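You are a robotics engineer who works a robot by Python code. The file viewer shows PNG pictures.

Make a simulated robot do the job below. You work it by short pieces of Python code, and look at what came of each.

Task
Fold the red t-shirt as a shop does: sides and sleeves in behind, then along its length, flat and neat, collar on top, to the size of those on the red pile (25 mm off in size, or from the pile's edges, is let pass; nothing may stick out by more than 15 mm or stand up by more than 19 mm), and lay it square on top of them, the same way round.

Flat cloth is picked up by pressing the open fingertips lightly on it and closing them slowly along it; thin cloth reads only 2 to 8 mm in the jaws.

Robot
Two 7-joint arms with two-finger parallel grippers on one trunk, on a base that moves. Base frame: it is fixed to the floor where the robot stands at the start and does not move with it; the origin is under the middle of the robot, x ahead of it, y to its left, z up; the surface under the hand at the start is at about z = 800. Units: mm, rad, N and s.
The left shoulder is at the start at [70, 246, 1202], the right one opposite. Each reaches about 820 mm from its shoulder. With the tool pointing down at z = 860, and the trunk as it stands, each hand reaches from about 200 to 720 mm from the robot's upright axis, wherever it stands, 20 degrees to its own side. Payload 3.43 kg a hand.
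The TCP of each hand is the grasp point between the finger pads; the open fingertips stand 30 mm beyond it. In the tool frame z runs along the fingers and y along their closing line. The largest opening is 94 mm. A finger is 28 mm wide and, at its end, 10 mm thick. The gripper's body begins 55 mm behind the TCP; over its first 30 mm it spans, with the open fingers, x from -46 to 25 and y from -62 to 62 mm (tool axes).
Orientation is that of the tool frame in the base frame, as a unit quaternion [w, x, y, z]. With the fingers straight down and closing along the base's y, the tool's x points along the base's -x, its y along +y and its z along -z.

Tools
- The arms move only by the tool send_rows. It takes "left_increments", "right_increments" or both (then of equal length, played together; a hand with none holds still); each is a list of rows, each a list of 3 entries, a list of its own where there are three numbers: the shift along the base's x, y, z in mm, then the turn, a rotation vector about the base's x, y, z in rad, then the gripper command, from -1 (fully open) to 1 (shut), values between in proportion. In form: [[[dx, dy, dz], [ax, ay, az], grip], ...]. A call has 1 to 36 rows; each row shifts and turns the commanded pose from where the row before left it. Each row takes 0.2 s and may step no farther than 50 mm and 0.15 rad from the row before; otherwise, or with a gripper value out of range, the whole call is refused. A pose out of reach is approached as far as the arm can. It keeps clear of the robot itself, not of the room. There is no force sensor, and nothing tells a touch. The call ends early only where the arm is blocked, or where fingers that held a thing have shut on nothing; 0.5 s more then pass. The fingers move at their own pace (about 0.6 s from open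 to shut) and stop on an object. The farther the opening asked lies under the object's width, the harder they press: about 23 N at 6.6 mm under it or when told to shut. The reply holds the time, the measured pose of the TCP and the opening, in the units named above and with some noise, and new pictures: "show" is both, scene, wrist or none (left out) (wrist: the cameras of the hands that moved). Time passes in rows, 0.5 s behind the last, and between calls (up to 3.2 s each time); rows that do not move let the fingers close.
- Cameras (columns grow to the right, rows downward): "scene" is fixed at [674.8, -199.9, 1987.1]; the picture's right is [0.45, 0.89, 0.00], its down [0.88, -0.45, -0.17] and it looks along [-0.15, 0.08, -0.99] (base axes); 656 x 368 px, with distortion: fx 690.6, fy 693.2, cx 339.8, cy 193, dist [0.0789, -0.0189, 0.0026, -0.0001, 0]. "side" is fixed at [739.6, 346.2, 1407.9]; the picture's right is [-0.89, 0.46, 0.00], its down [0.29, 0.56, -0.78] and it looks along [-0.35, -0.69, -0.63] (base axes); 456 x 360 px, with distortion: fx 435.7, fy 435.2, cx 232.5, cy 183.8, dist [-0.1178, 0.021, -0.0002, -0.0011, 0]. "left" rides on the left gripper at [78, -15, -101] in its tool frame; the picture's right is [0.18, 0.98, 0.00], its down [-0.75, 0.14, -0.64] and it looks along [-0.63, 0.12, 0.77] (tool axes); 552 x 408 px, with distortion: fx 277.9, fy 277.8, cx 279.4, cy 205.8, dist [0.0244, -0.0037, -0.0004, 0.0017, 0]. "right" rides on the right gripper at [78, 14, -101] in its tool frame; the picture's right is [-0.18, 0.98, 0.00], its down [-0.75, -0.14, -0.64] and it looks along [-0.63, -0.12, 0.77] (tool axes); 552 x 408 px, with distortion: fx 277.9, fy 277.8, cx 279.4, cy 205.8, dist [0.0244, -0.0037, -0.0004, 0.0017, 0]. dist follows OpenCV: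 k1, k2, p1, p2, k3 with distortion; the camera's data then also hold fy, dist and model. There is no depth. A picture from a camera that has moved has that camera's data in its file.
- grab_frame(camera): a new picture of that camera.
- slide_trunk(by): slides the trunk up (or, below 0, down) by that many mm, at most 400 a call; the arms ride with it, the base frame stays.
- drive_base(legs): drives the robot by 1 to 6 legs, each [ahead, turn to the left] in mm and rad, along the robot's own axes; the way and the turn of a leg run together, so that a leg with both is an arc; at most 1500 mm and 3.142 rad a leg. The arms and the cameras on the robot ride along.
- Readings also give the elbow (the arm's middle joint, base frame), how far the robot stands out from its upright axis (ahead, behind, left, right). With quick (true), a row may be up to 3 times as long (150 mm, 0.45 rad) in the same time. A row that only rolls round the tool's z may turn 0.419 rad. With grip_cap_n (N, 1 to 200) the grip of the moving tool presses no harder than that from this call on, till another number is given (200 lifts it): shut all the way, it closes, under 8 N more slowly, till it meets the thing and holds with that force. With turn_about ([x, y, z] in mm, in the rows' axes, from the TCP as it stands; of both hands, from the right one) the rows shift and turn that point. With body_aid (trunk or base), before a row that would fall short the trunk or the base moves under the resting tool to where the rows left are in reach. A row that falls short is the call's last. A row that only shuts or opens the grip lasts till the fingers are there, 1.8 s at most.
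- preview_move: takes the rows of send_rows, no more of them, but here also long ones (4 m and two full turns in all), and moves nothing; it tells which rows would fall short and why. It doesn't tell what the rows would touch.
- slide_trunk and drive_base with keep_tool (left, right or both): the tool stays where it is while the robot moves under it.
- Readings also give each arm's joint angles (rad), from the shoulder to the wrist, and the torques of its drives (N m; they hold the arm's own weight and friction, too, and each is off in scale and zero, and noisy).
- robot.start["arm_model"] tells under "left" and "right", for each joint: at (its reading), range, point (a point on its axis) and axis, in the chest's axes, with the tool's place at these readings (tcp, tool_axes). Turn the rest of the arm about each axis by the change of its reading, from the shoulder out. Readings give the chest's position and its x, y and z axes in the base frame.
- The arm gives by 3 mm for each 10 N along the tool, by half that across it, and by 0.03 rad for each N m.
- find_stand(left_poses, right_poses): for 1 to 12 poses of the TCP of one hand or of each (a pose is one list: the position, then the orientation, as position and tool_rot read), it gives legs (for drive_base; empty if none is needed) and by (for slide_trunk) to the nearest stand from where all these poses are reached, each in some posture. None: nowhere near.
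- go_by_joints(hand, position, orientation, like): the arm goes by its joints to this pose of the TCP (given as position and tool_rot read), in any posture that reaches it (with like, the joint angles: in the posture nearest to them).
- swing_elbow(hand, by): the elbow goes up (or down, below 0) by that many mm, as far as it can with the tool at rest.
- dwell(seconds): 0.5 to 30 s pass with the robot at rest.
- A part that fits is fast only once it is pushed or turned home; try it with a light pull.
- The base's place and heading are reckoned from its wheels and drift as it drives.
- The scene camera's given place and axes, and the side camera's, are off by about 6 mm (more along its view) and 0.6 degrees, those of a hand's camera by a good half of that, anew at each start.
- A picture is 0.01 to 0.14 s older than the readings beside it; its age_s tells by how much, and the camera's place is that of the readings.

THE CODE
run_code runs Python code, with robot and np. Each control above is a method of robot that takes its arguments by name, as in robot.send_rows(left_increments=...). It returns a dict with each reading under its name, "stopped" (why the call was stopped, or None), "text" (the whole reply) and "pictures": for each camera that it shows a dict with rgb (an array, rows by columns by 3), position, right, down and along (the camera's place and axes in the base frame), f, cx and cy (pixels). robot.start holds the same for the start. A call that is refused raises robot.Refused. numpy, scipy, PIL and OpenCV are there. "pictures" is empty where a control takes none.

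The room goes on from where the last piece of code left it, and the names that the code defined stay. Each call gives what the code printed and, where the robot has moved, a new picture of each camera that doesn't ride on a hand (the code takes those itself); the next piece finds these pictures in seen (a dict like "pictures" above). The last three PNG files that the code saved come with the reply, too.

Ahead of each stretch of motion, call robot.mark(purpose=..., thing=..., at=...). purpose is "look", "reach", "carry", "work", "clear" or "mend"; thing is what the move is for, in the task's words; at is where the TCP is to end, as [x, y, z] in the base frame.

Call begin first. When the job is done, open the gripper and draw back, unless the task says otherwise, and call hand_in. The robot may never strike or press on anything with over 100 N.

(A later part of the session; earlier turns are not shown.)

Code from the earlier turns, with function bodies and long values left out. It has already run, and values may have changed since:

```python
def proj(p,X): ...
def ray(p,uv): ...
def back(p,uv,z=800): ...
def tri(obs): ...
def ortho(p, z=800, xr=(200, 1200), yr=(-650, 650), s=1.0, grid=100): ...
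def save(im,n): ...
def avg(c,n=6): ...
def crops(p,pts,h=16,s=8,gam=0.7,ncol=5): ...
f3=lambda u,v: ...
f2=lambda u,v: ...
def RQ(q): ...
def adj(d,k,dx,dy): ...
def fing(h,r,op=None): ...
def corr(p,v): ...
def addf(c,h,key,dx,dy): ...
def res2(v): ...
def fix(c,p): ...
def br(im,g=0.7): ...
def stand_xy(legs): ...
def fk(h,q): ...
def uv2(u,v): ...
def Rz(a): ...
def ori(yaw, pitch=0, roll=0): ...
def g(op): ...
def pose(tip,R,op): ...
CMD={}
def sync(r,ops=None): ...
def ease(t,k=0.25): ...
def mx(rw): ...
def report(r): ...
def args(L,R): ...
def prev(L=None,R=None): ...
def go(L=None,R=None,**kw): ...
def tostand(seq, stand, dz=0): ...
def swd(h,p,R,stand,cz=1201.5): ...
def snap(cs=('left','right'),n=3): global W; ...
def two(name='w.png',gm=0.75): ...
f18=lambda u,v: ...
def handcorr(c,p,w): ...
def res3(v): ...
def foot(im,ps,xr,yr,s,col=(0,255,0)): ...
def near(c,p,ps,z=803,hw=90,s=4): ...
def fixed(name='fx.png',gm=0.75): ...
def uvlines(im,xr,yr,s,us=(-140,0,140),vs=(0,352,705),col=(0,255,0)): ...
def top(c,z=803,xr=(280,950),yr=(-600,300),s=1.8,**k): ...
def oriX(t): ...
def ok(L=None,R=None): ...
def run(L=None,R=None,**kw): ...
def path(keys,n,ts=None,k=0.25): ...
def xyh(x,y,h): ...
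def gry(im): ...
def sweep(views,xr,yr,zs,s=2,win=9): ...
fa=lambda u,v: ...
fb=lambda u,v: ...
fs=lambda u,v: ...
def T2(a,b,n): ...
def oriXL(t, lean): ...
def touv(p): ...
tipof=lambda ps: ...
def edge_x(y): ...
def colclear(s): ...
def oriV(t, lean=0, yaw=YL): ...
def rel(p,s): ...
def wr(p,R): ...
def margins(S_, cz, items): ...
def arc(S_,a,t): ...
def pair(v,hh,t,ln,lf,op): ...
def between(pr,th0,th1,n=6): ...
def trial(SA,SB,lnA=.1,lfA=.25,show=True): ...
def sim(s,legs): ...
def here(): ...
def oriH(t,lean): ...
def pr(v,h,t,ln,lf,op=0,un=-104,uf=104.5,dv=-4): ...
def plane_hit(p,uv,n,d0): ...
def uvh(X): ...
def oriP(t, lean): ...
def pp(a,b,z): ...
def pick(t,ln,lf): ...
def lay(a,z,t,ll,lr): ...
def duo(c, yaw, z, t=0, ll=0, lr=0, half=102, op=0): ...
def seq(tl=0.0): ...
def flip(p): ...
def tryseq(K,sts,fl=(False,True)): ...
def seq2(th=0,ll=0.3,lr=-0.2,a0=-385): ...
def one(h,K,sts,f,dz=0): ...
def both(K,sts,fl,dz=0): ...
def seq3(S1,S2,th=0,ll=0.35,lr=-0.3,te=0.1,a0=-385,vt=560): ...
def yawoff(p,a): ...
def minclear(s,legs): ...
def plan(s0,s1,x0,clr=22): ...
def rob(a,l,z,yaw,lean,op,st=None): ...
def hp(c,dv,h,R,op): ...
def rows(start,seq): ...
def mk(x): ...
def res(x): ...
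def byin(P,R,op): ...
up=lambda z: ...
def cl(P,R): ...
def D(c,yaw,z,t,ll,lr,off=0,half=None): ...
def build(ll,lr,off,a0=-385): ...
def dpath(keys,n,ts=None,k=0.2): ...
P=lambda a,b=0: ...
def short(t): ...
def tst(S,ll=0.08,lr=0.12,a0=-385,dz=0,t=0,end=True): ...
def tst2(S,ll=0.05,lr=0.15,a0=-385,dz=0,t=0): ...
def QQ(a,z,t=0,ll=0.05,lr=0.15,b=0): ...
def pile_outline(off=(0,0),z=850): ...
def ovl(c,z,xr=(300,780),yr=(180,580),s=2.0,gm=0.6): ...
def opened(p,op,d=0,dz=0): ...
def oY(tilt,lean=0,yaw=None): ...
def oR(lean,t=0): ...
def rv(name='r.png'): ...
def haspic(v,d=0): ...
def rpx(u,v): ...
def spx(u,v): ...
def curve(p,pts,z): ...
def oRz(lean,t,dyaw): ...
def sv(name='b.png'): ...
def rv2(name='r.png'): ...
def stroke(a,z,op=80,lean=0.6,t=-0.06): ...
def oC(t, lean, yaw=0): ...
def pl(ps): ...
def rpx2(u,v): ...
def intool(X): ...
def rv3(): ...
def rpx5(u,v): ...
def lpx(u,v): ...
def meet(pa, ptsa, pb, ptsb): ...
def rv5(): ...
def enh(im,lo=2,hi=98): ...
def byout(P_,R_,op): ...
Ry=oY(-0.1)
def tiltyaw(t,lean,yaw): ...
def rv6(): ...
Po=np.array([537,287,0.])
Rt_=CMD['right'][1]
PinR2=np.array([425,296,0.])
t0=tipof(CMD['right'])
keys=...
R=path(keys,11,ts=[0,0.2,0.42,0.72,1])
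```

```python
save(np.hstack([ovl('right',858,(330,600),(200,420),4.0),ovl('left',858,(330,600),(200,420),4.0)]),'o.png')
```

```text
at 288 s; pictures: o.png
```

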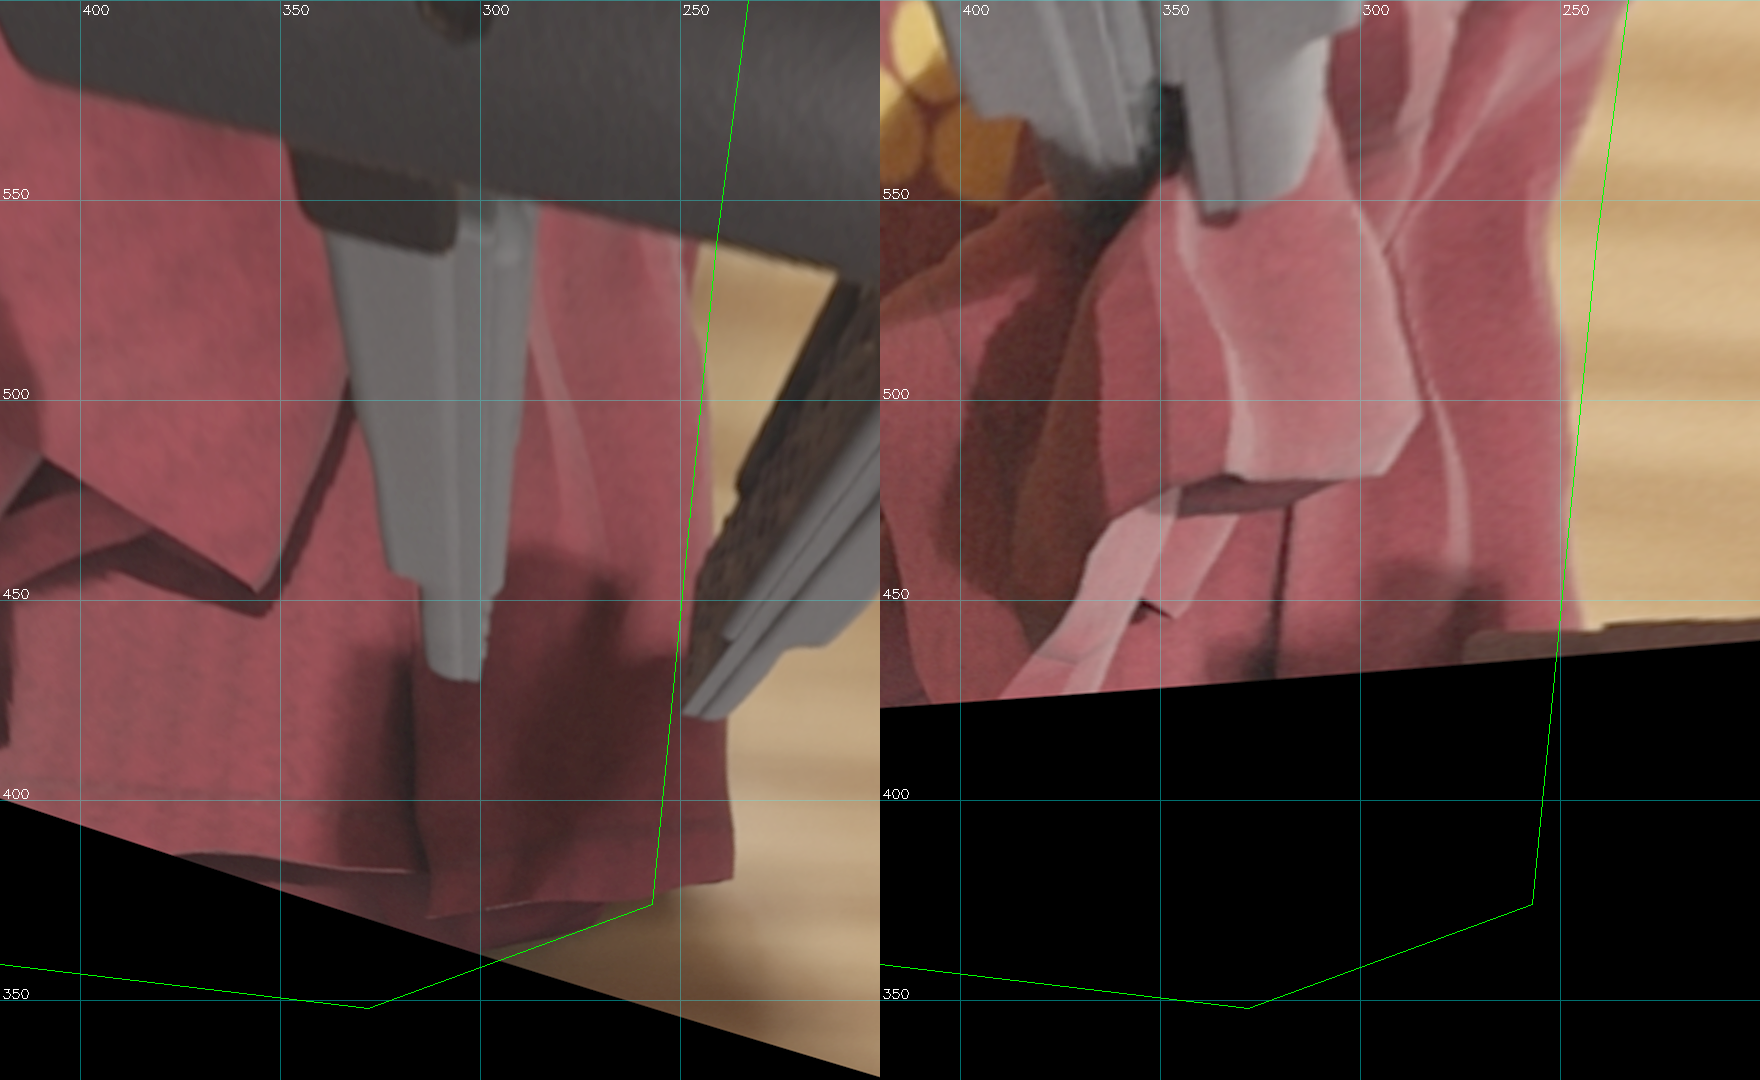

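```python
PinR2=np.array([426,302,0.]); Ry2=oY(-0.06)
R=path([CMD['right'],byin(PinR2+up(838),Ry2,34)],6)
R+=[byin(PinR2+up(838+dz),Ry2,op) for op,dz in((34,0),(28,0),(22,0.4),(15,0.8),(8,1.2),(0,1.6),(0,1.6))]
robot.mark(purpose='mend',thing='red t-shirt',at=[round(float(v)) for v in R[-1][0]])
r=run(None,R)
snap(('left','right','scene'),3); rv6()
if 2<r['right_opening']<6:
    R=path([CMD['right'],pose([426,304,858],Ry2,0),pose([426,314,870],Ry2,0)],6)
    r=run(None,R)
    snap(('left','right','scene'),5)
two('w.png'); save(ovl('scene',860,(330,760),(170,450),3.0),'o.png')
```

```text
t 291.4 stopped None base [88.9, 360.3, -0.106] chest [86.8, 362.0, 1254.3]
left [502.6, 424.7, 1000.1] err [ 0.7 -0.1  0.3] roterr [ 0.002  0.002 -0.001] open 4.0 q [1.571, 1.077, 1.269, 2.147, -1.117, -0.948, 1.154] tau [10.36, 0.23, 8.03, 1.12, 0.3, 0.47, 0.03] elb [371.0, 821.0, 1246.0]
right [425.5, 300.5, 869.5] err [-0.3  0.3 -0. ] roterr [-0.    -0.003 -0.003] open 4.0 q [2.143, -0.34, 0.468, 1.969, -0.904, -0.239, 1.545] tau [10.68, 3.39, 2.11, -2.12, 0.06, 0.23, 0.09] elb [380.0, 192.0, 1378.0]
t 293.3 stopped None base [88.9, 360.3, -0.106] chest [87.0, 362.2, 1254.3]
left [502.8, 424.9, 1000.0] err [0.9 0.1 0.2] roterr [ 0.004  0.002 -0.001] open 4.0 q [1.571, 1.075, 1.269, 2.147, -1.117, -0.948, 1.154] tau [10.66, 0.81, 8.09, 1.31, 0.36, 0.45, 0.06] elb [371.0, 821.0, 1246.0]
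right [426.0, 312.4, 899.4] err [ 0.2  0.2 -0.5] roterr [-0.    -0.003 -0.003] open 4.0 q [2.213, -0.284, 0.548, 2.002, -0.841, -0.33, 1.536] tau [11.36, 4.88, 2.41, -2.61, 0.16, -0.04, 0.02] elb [373.0, 179.1, 1398.0]
at 293 s; pictures: scene, side, r.png, w.png, o.png
```

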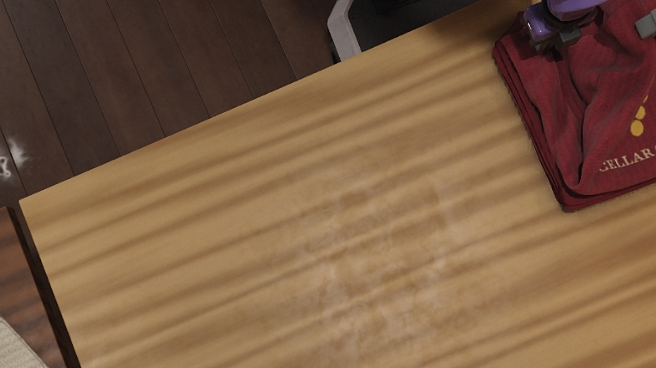

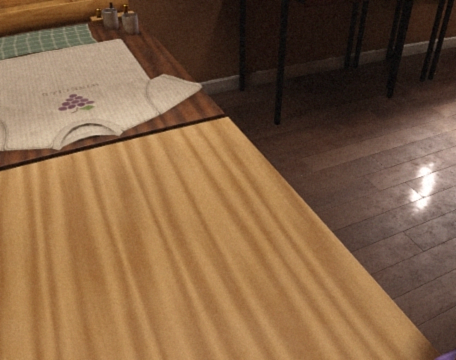

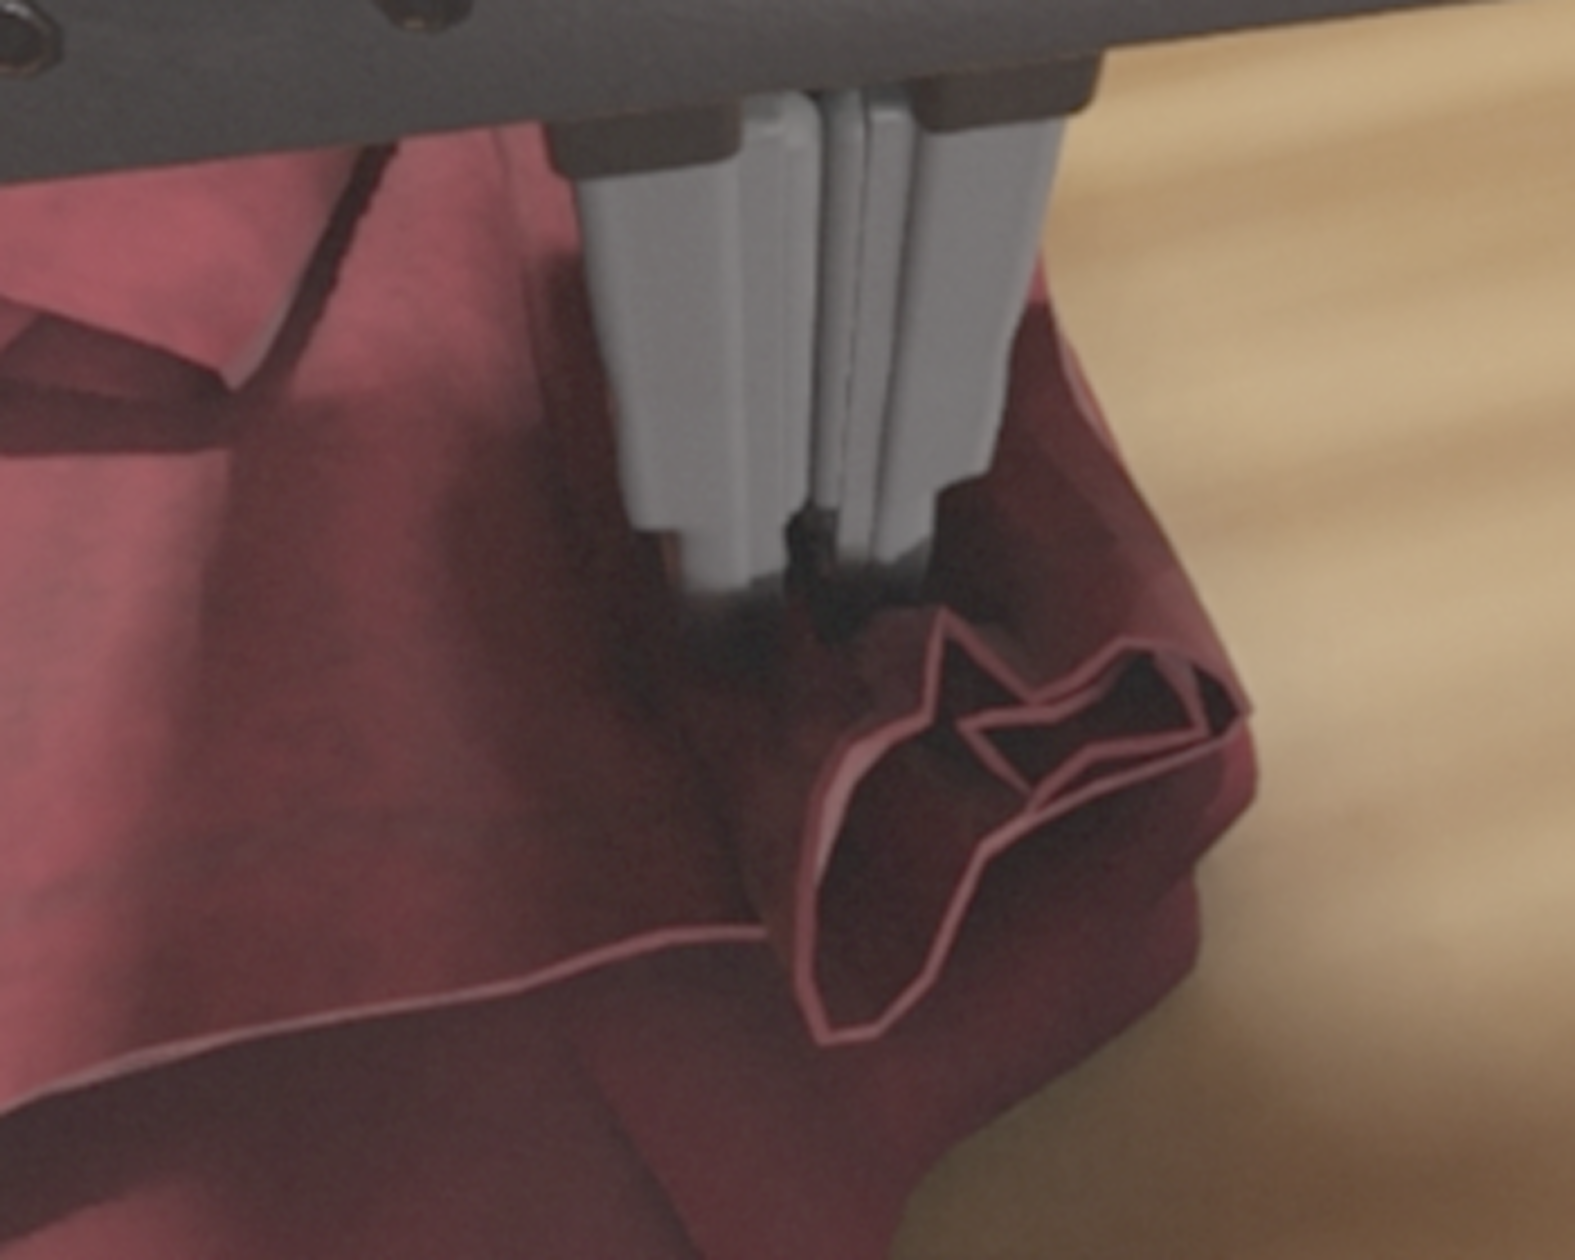

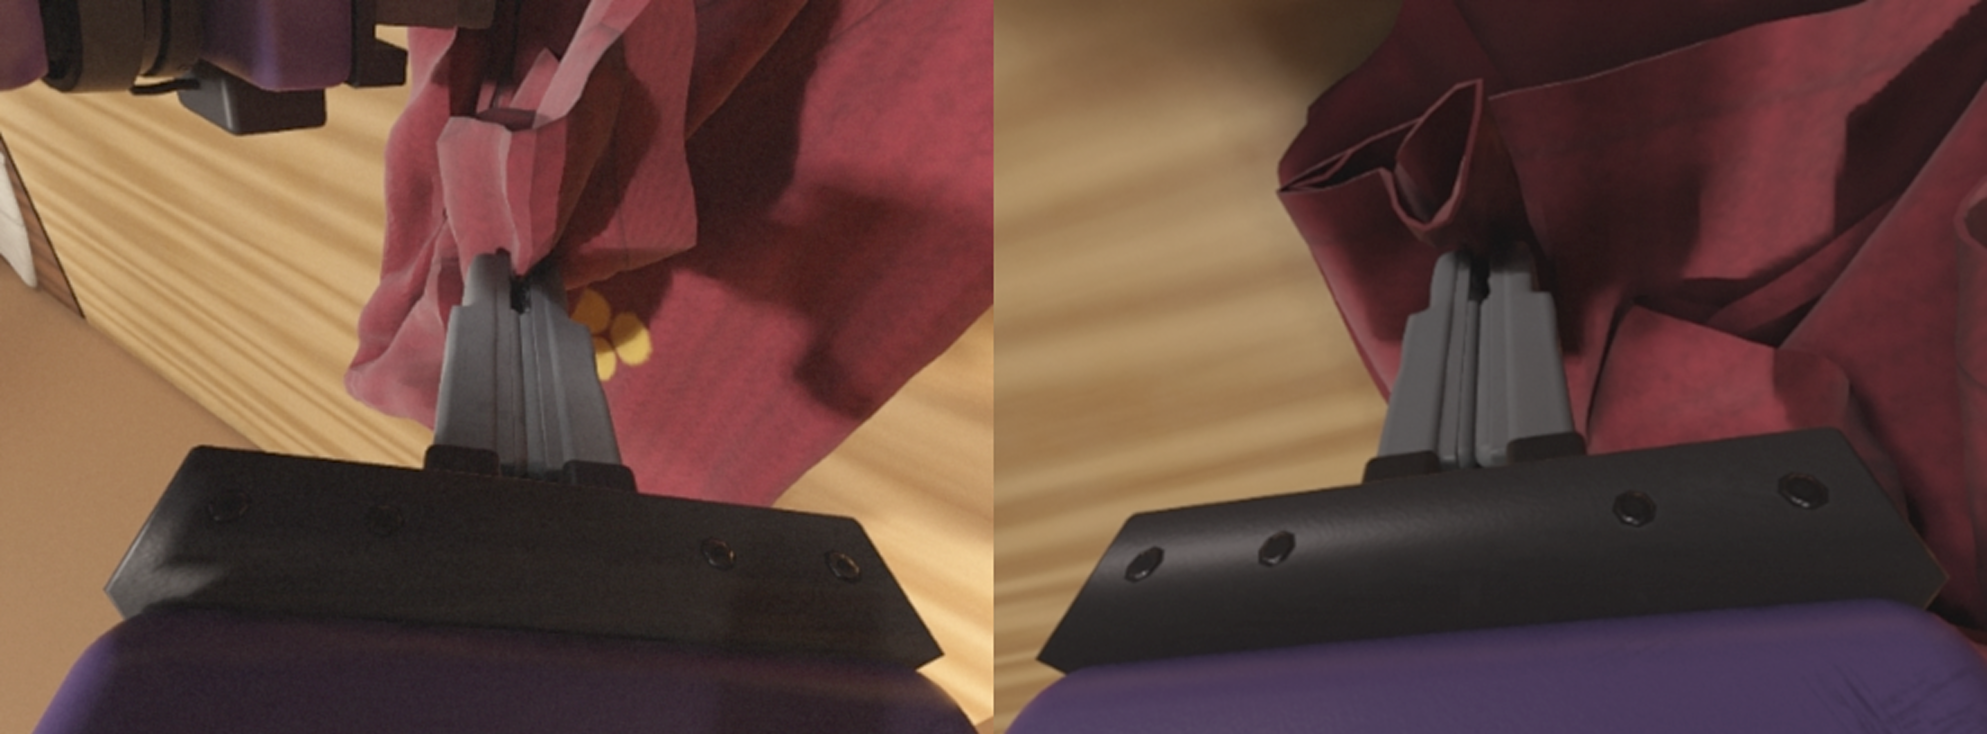

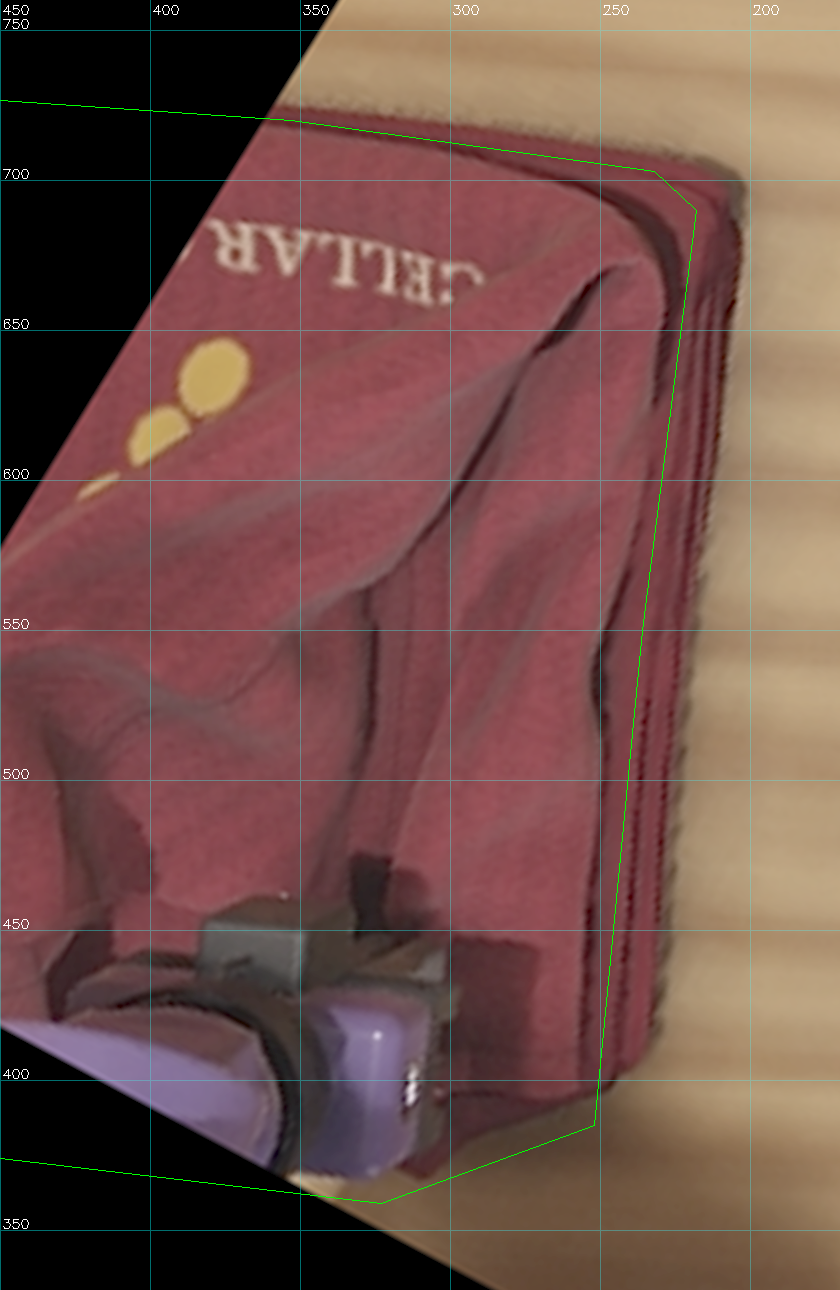

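```python
Po=np.array([425,312,0.]); Rf=oY(0.02)
R=[pose([426,317,866],oY(-0.04),0),pose([426,318,856],oY(-0.02),0),pose([425,315,847],oY(0),0),pose([425,314,842],Rf,0)]
R+=[byout(Po+up(841),Rf,op) for op in(11,17,23,29,35,40)]
r=run(None,R)
snap(('left','right','scene'),5); two('w.png'); rv6(); save(ovl('scene',860,(330,760),(170,450),3.0),'o.png')
```

```text
t 296.0 stopped None base [88.9, 360.3, -0.106] chest [86.8, 361.8, 1253.2]
left [502.5, 424.6, 1000.2] err [ 0.6 -0.2  0.4] roterr [ 0.002  0.002 -0.001] open 4.0 q [1.574, 1.077, 1.269, 2.147, -1.115, -0.949, 1.155] tau [10.94, 1.18, 8.2, 1.34, 0.31, 0.45, 0.06] elb [371.0, 821.0, 1245.0]
right [427.2, 332.8, 870.5] err [-0.1  0.3 -0.1] roterr [-0.002 -0.001 -0.001] open 40.3 q [2.004, -0.239, 0.634, 1.862, -1.066, -0.614, 1.834] tau [11.37, 3.26, 4.43, -2.22, 0.15, 0.18, -0.01] elb [399.0, 166.0, 1348.0]
at 296 s; pictures: scene, side, w.png, r.png, o.png
```

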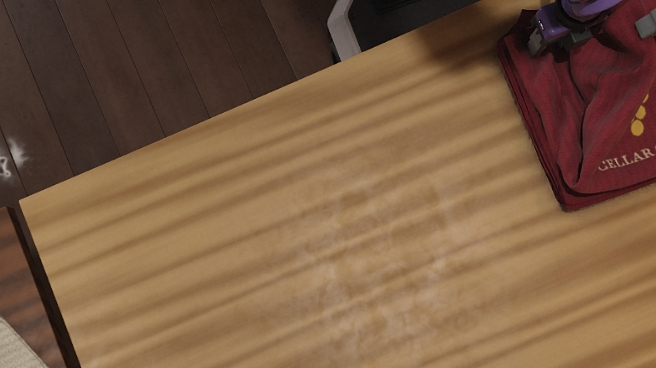

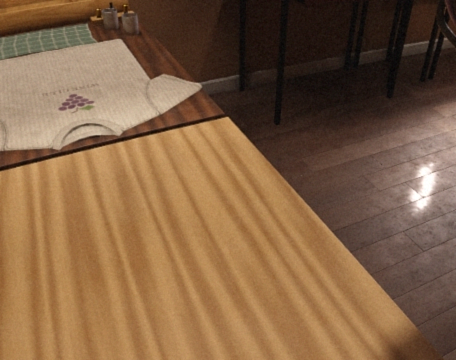

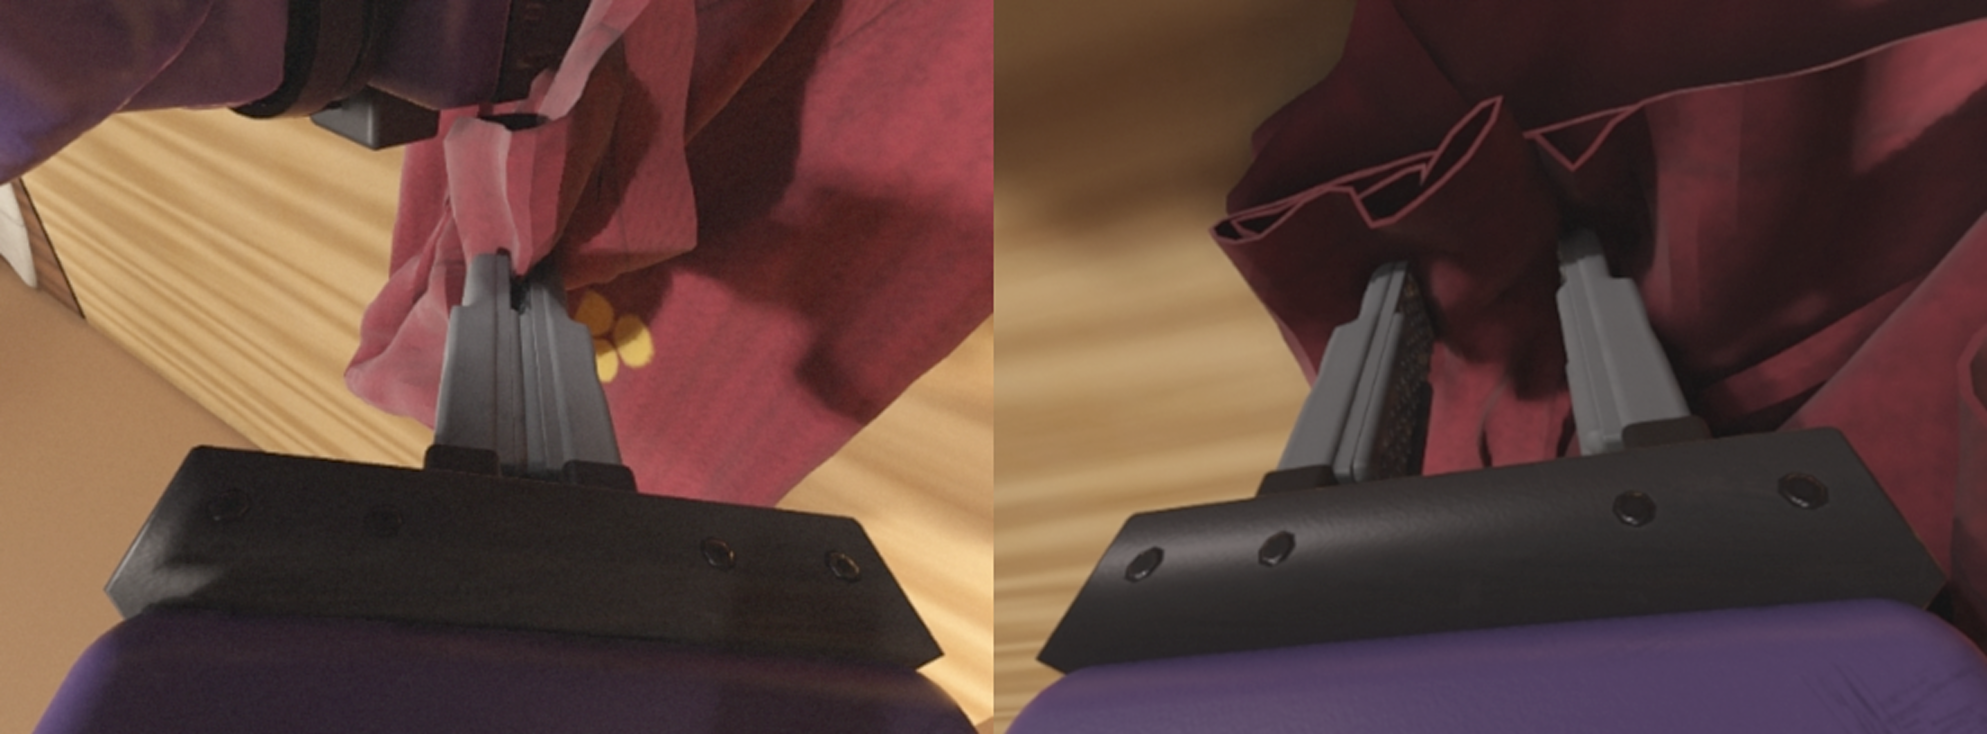

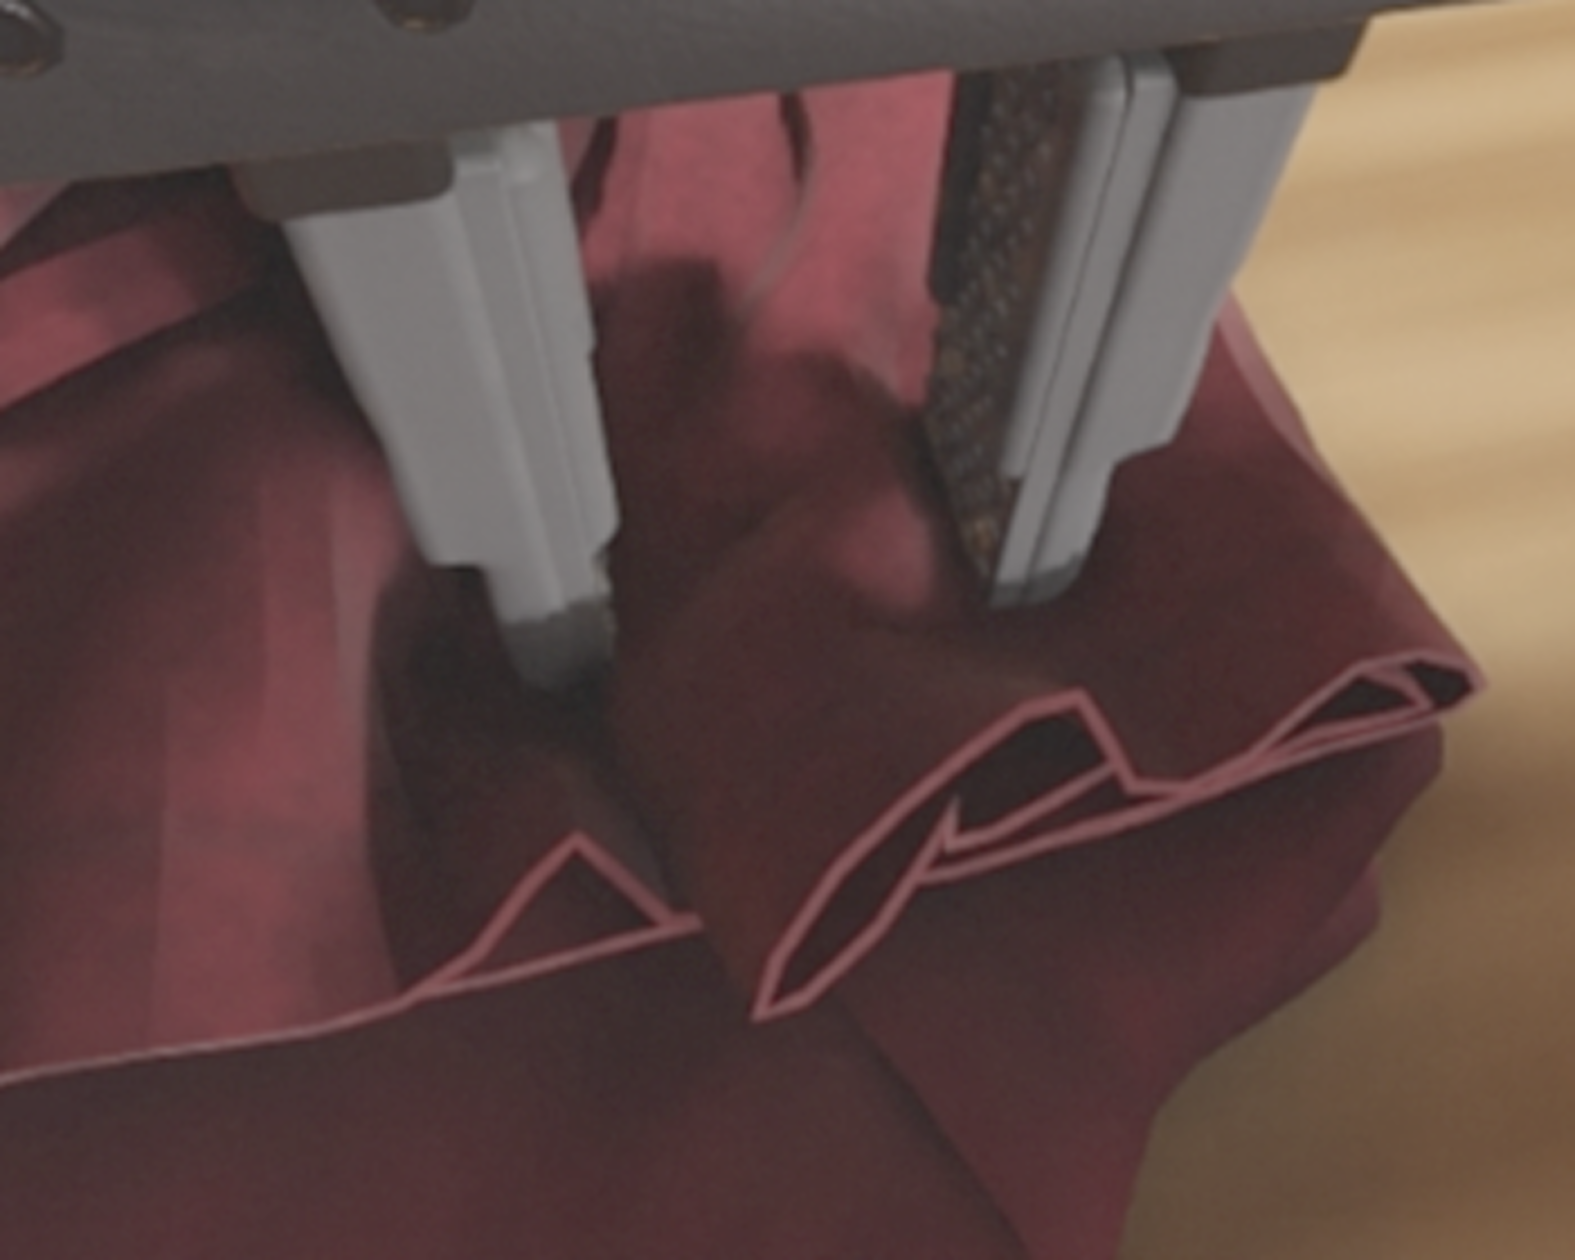

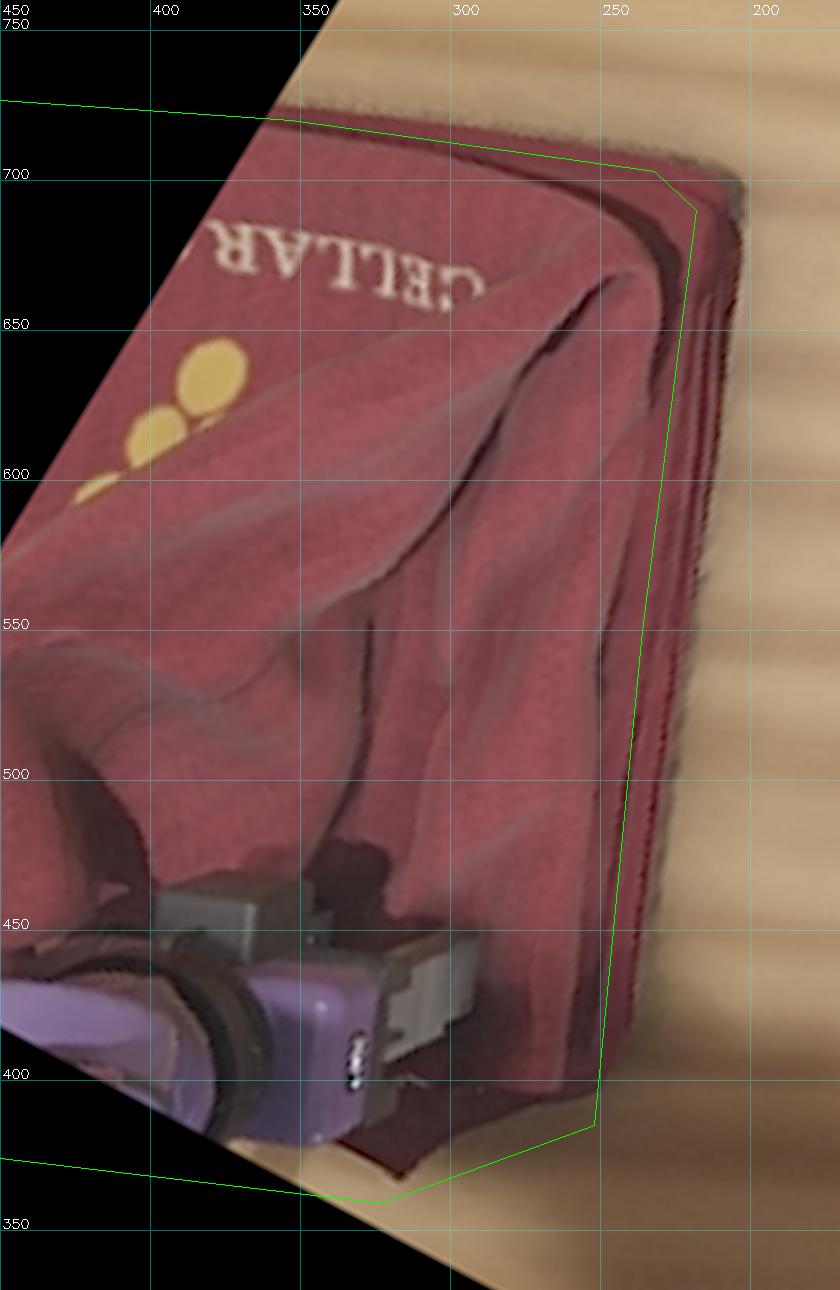

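```python
t0=tipof(CMD['right'])
R=[pose(t0+[0,-3,0],Rf,40),pose(t0+[-0.5,-7,0.5],Rf,40),pose(t0+[-0.5,-8,5],Rf,40),pose(t0+[-0.5,-8,16],Rf,40)]
keys=[R[-1],pose([428,310,890],oY(-0.05),40),pose([450,250,925],tiltyaw(0.0,0.25,-1.0),55),pose([500,165,935],tiltyaw(0.0,0.45,-0.25),70)]
R+=path(keys,14,ts=[0,0.15,0.52,1],k=0.12)
prev(None,R)
robot.mark(purpose='mend',thing='red t-shirt',at=[round(float(v)) for v in R[-1][0]])
r=run(None,R)
snap(('left','right','scene'),6); two('w.png'); rv2(); save(ovl('scene',860,(330,760),(170,450),3.0),'o.png')
```

```text
{'right_increments': (np.float64(18.4), np.float64(0.171))} every row is in reach
{'right_increments': (np.float64(18.4), np.float64(0.171))} every row is in reach
Traceback (most recent call last):
  File "code170", line 7, in <module>
    r=run(None,R)
  File "code22", line 8, in run
    assert ok(L,R),'not sent'
           ~~^^^^^
AssertionError: not sent
at 296 s; pictures: scene, side
```

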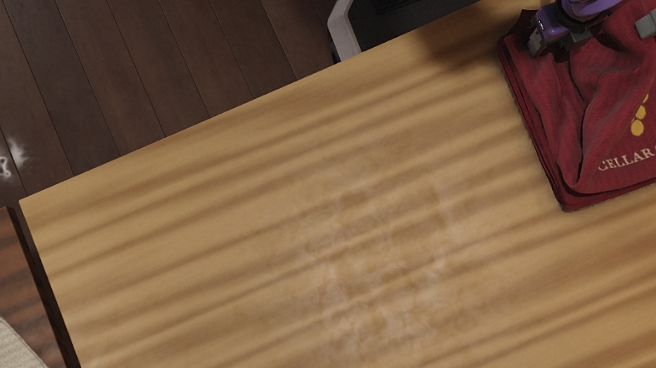

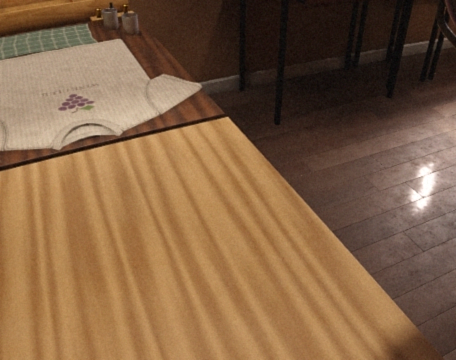

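```python
R=[pose(t0+[0,-3,0],Rf,40),pose(t0+[-0.5,-7,0.5],Rf,40),pose(t0+[-0.5,-8,5],Rf,40),pose(t0+[-0.5,-8,16],Rf,40)]
keys=[R[-1],pose([428,310,890],oY(-0.05),40),pose([450,250,925],tiltyaw(0.0,0.25,-1.0),55),pose([500,160,935],tiltyaw(0.0,0.45,-0.25),70)]
R+=path(keys,17,ts=[0,0.13,0.5,1],k=0.12)
r=run(None,R)
snap(('left','right','scene'),6); two('w.png'); rv2(); save(ovl('scene',860,(330,760),(170,450),3.0),'o.png')
```

```text
t 300.8 stopped None base [88.9, 360.3, -0.106] chest [87.0, 362.1, 1254.5]
left [502.7, 424.8, 1000.0] err [ 0.8 -0.   0.2] roterr [ 0.004  0.002 -0.001] open 4.0 q [1.571, 1.075, 1.267, 2.147, -1.117, -0.948, 1.154] tau [10.75, 0.4, 8.14, 1.22, 0.37, 0.45, 0.05] elb [371.0, 821.0, 1246.0]
right [498.6, 147.9, 961.5] err [ 0.1  0.9 -0.5] roterr [ 0.005  0.    -0.003] open 68.3 q [1.916, 0.988, 0.805, 2.026, -1.005, -0.833, -0.368] tau [12.09, -1.7, 7.0, -0.02, 0.35, 0.2, 0.01] elb [277.1, -138.0, 1295.0]
at 301 s; pictures: scene, side, w.png, r.png, o.png
```

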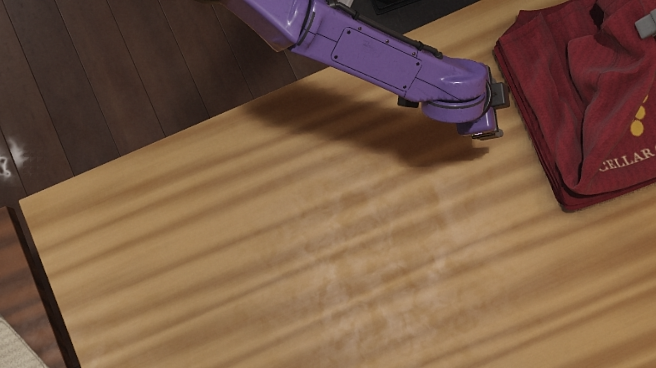

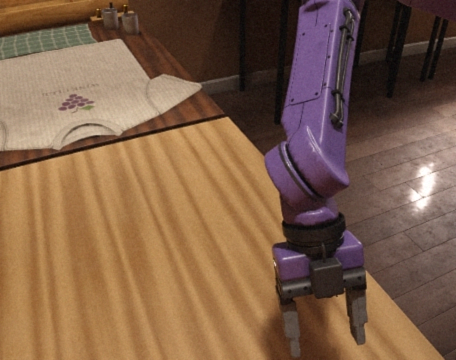

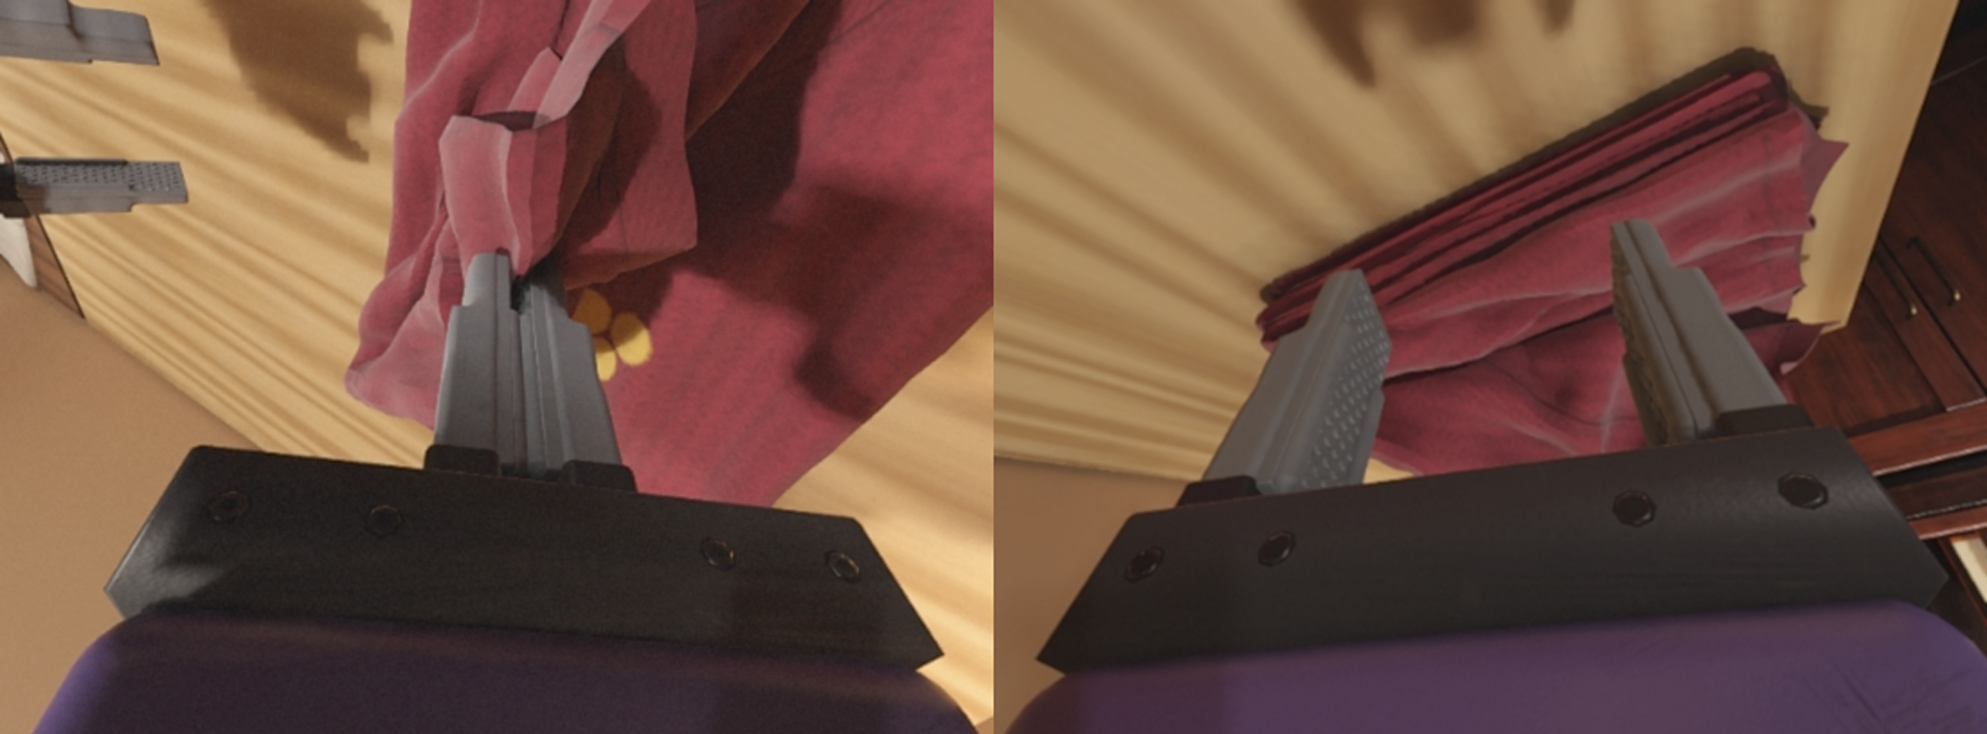

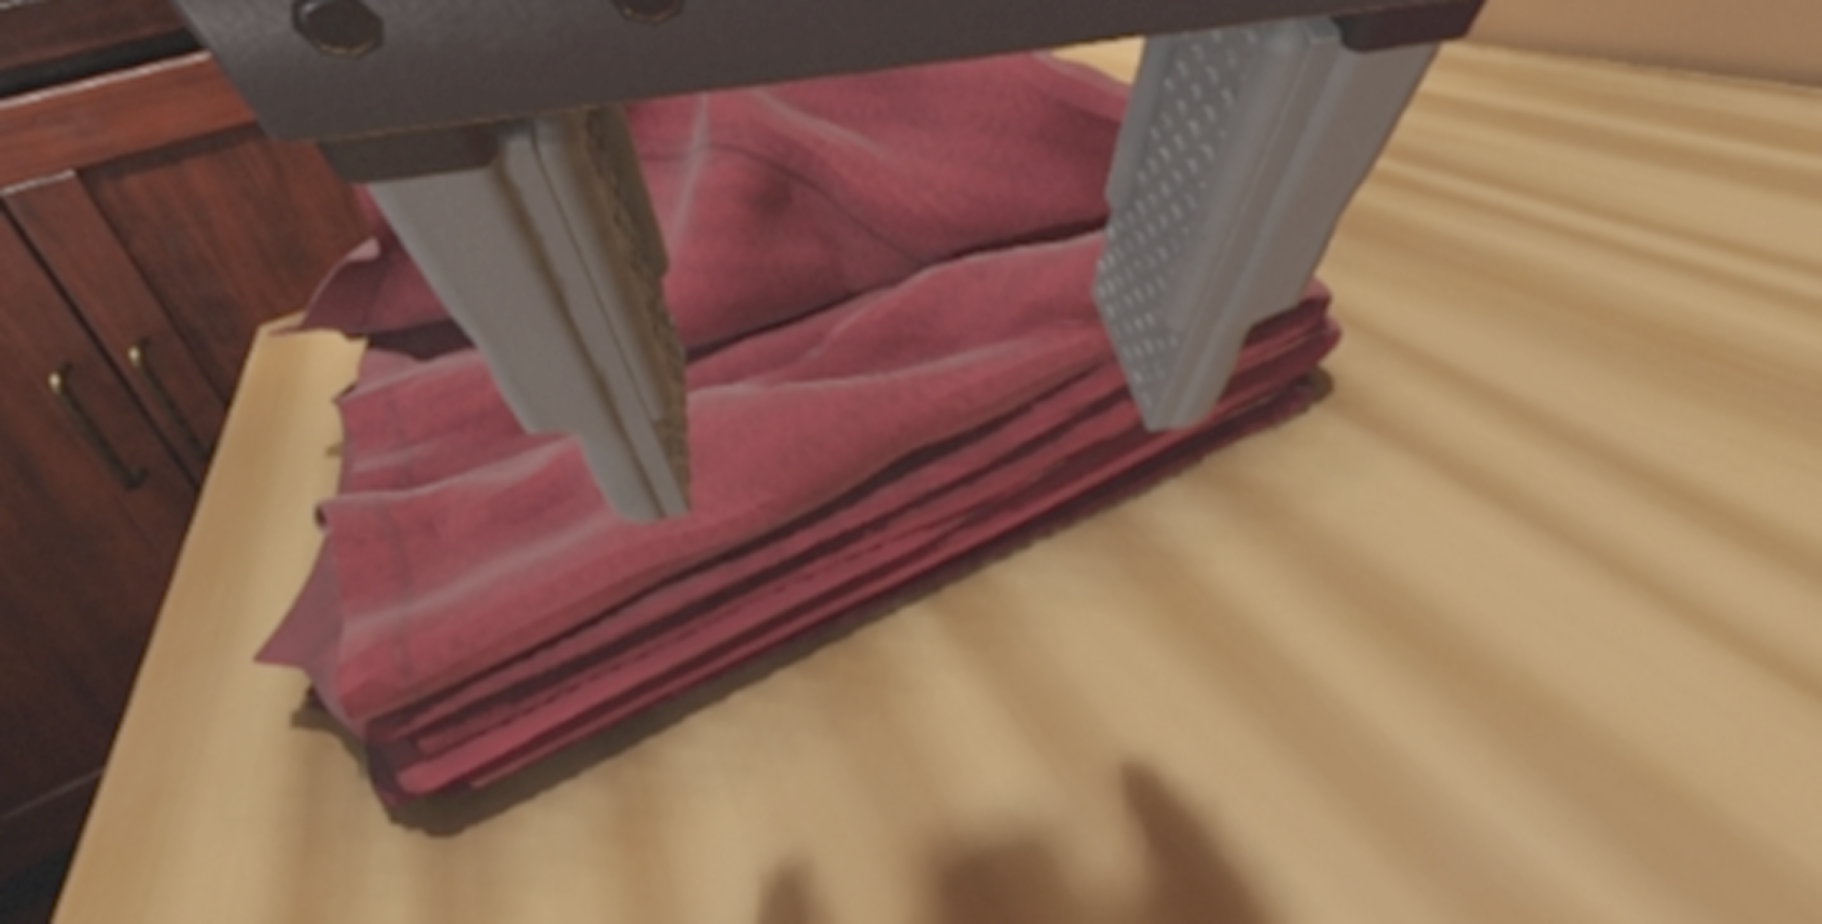

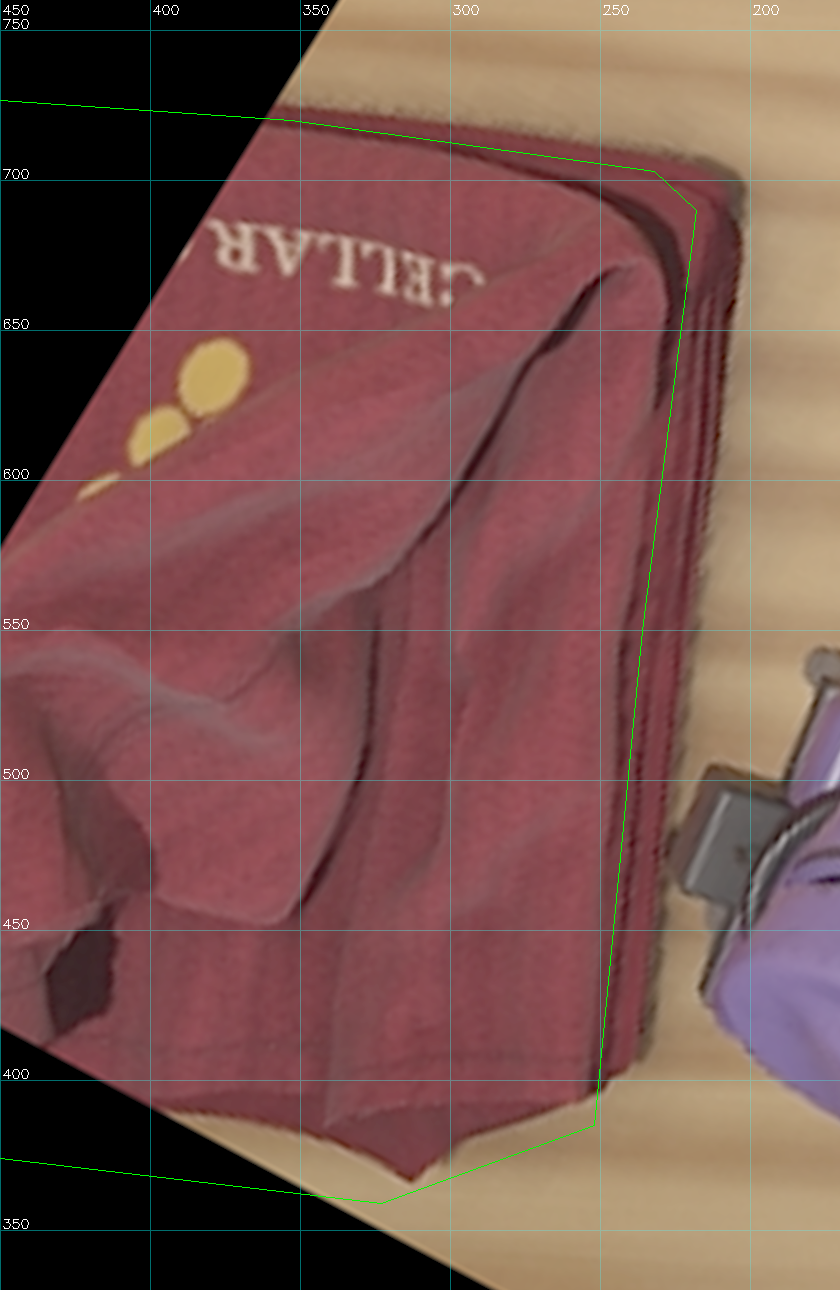

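```python
keys=[CMD['left'],pose([470,357,966],oY(0.45),0),pose([441,320,928],oY(0.25),0),pose([429,305,893],oY(0.08),0),pose([427,303,879],oY(0.0),0)]
L=path(keys,16,ts=[0,0.3,0.6,0.85,1],k=0.2)
robot.mark(purpose='mend',thing='red t-shirt',at=[round(float(v)) for v in L[-1][0]])
r=run(L,None)
snap(('left','right','scene'),6); two('w.png'); rv2(); save(ovl('scene',875,(330,760),(170,450),3.0),'o.png')
```

```text
t 304.3 stopped None base [88.9, 360.3, -0.106] chest [87.0, 361.8, 1253.8]
left [427.1, 302.4, 910.0] err [ 0.1 -0.6  1. ] roterr [-0.004  0.    -0.001] open 3.6 q [1.639, 0.185, 1.066, 1.901, -1.319, -1.272, 2.073] tau [12.54, 0.77, 7.41, 0.08, 0.18, -0.08, 0.1] elb [474.0, 595.0, 1259.0]
right [498.6, 147.3, 961.4] err [ 0.1  0.3 -0.6] roterr [ 0.005  0.    -0.003] open 68.3 q [1.918, 0.99, 0.805, 2.028, -1.004, -0.836, -0.367] tau [11.73, -1.43, 7.16, 0.13, 0.31, 0.26, 0.06] elb [276.0, -138.0, 1295.0]
at 304 s; pictures: scene, side, w.png, r.png, o.png
```

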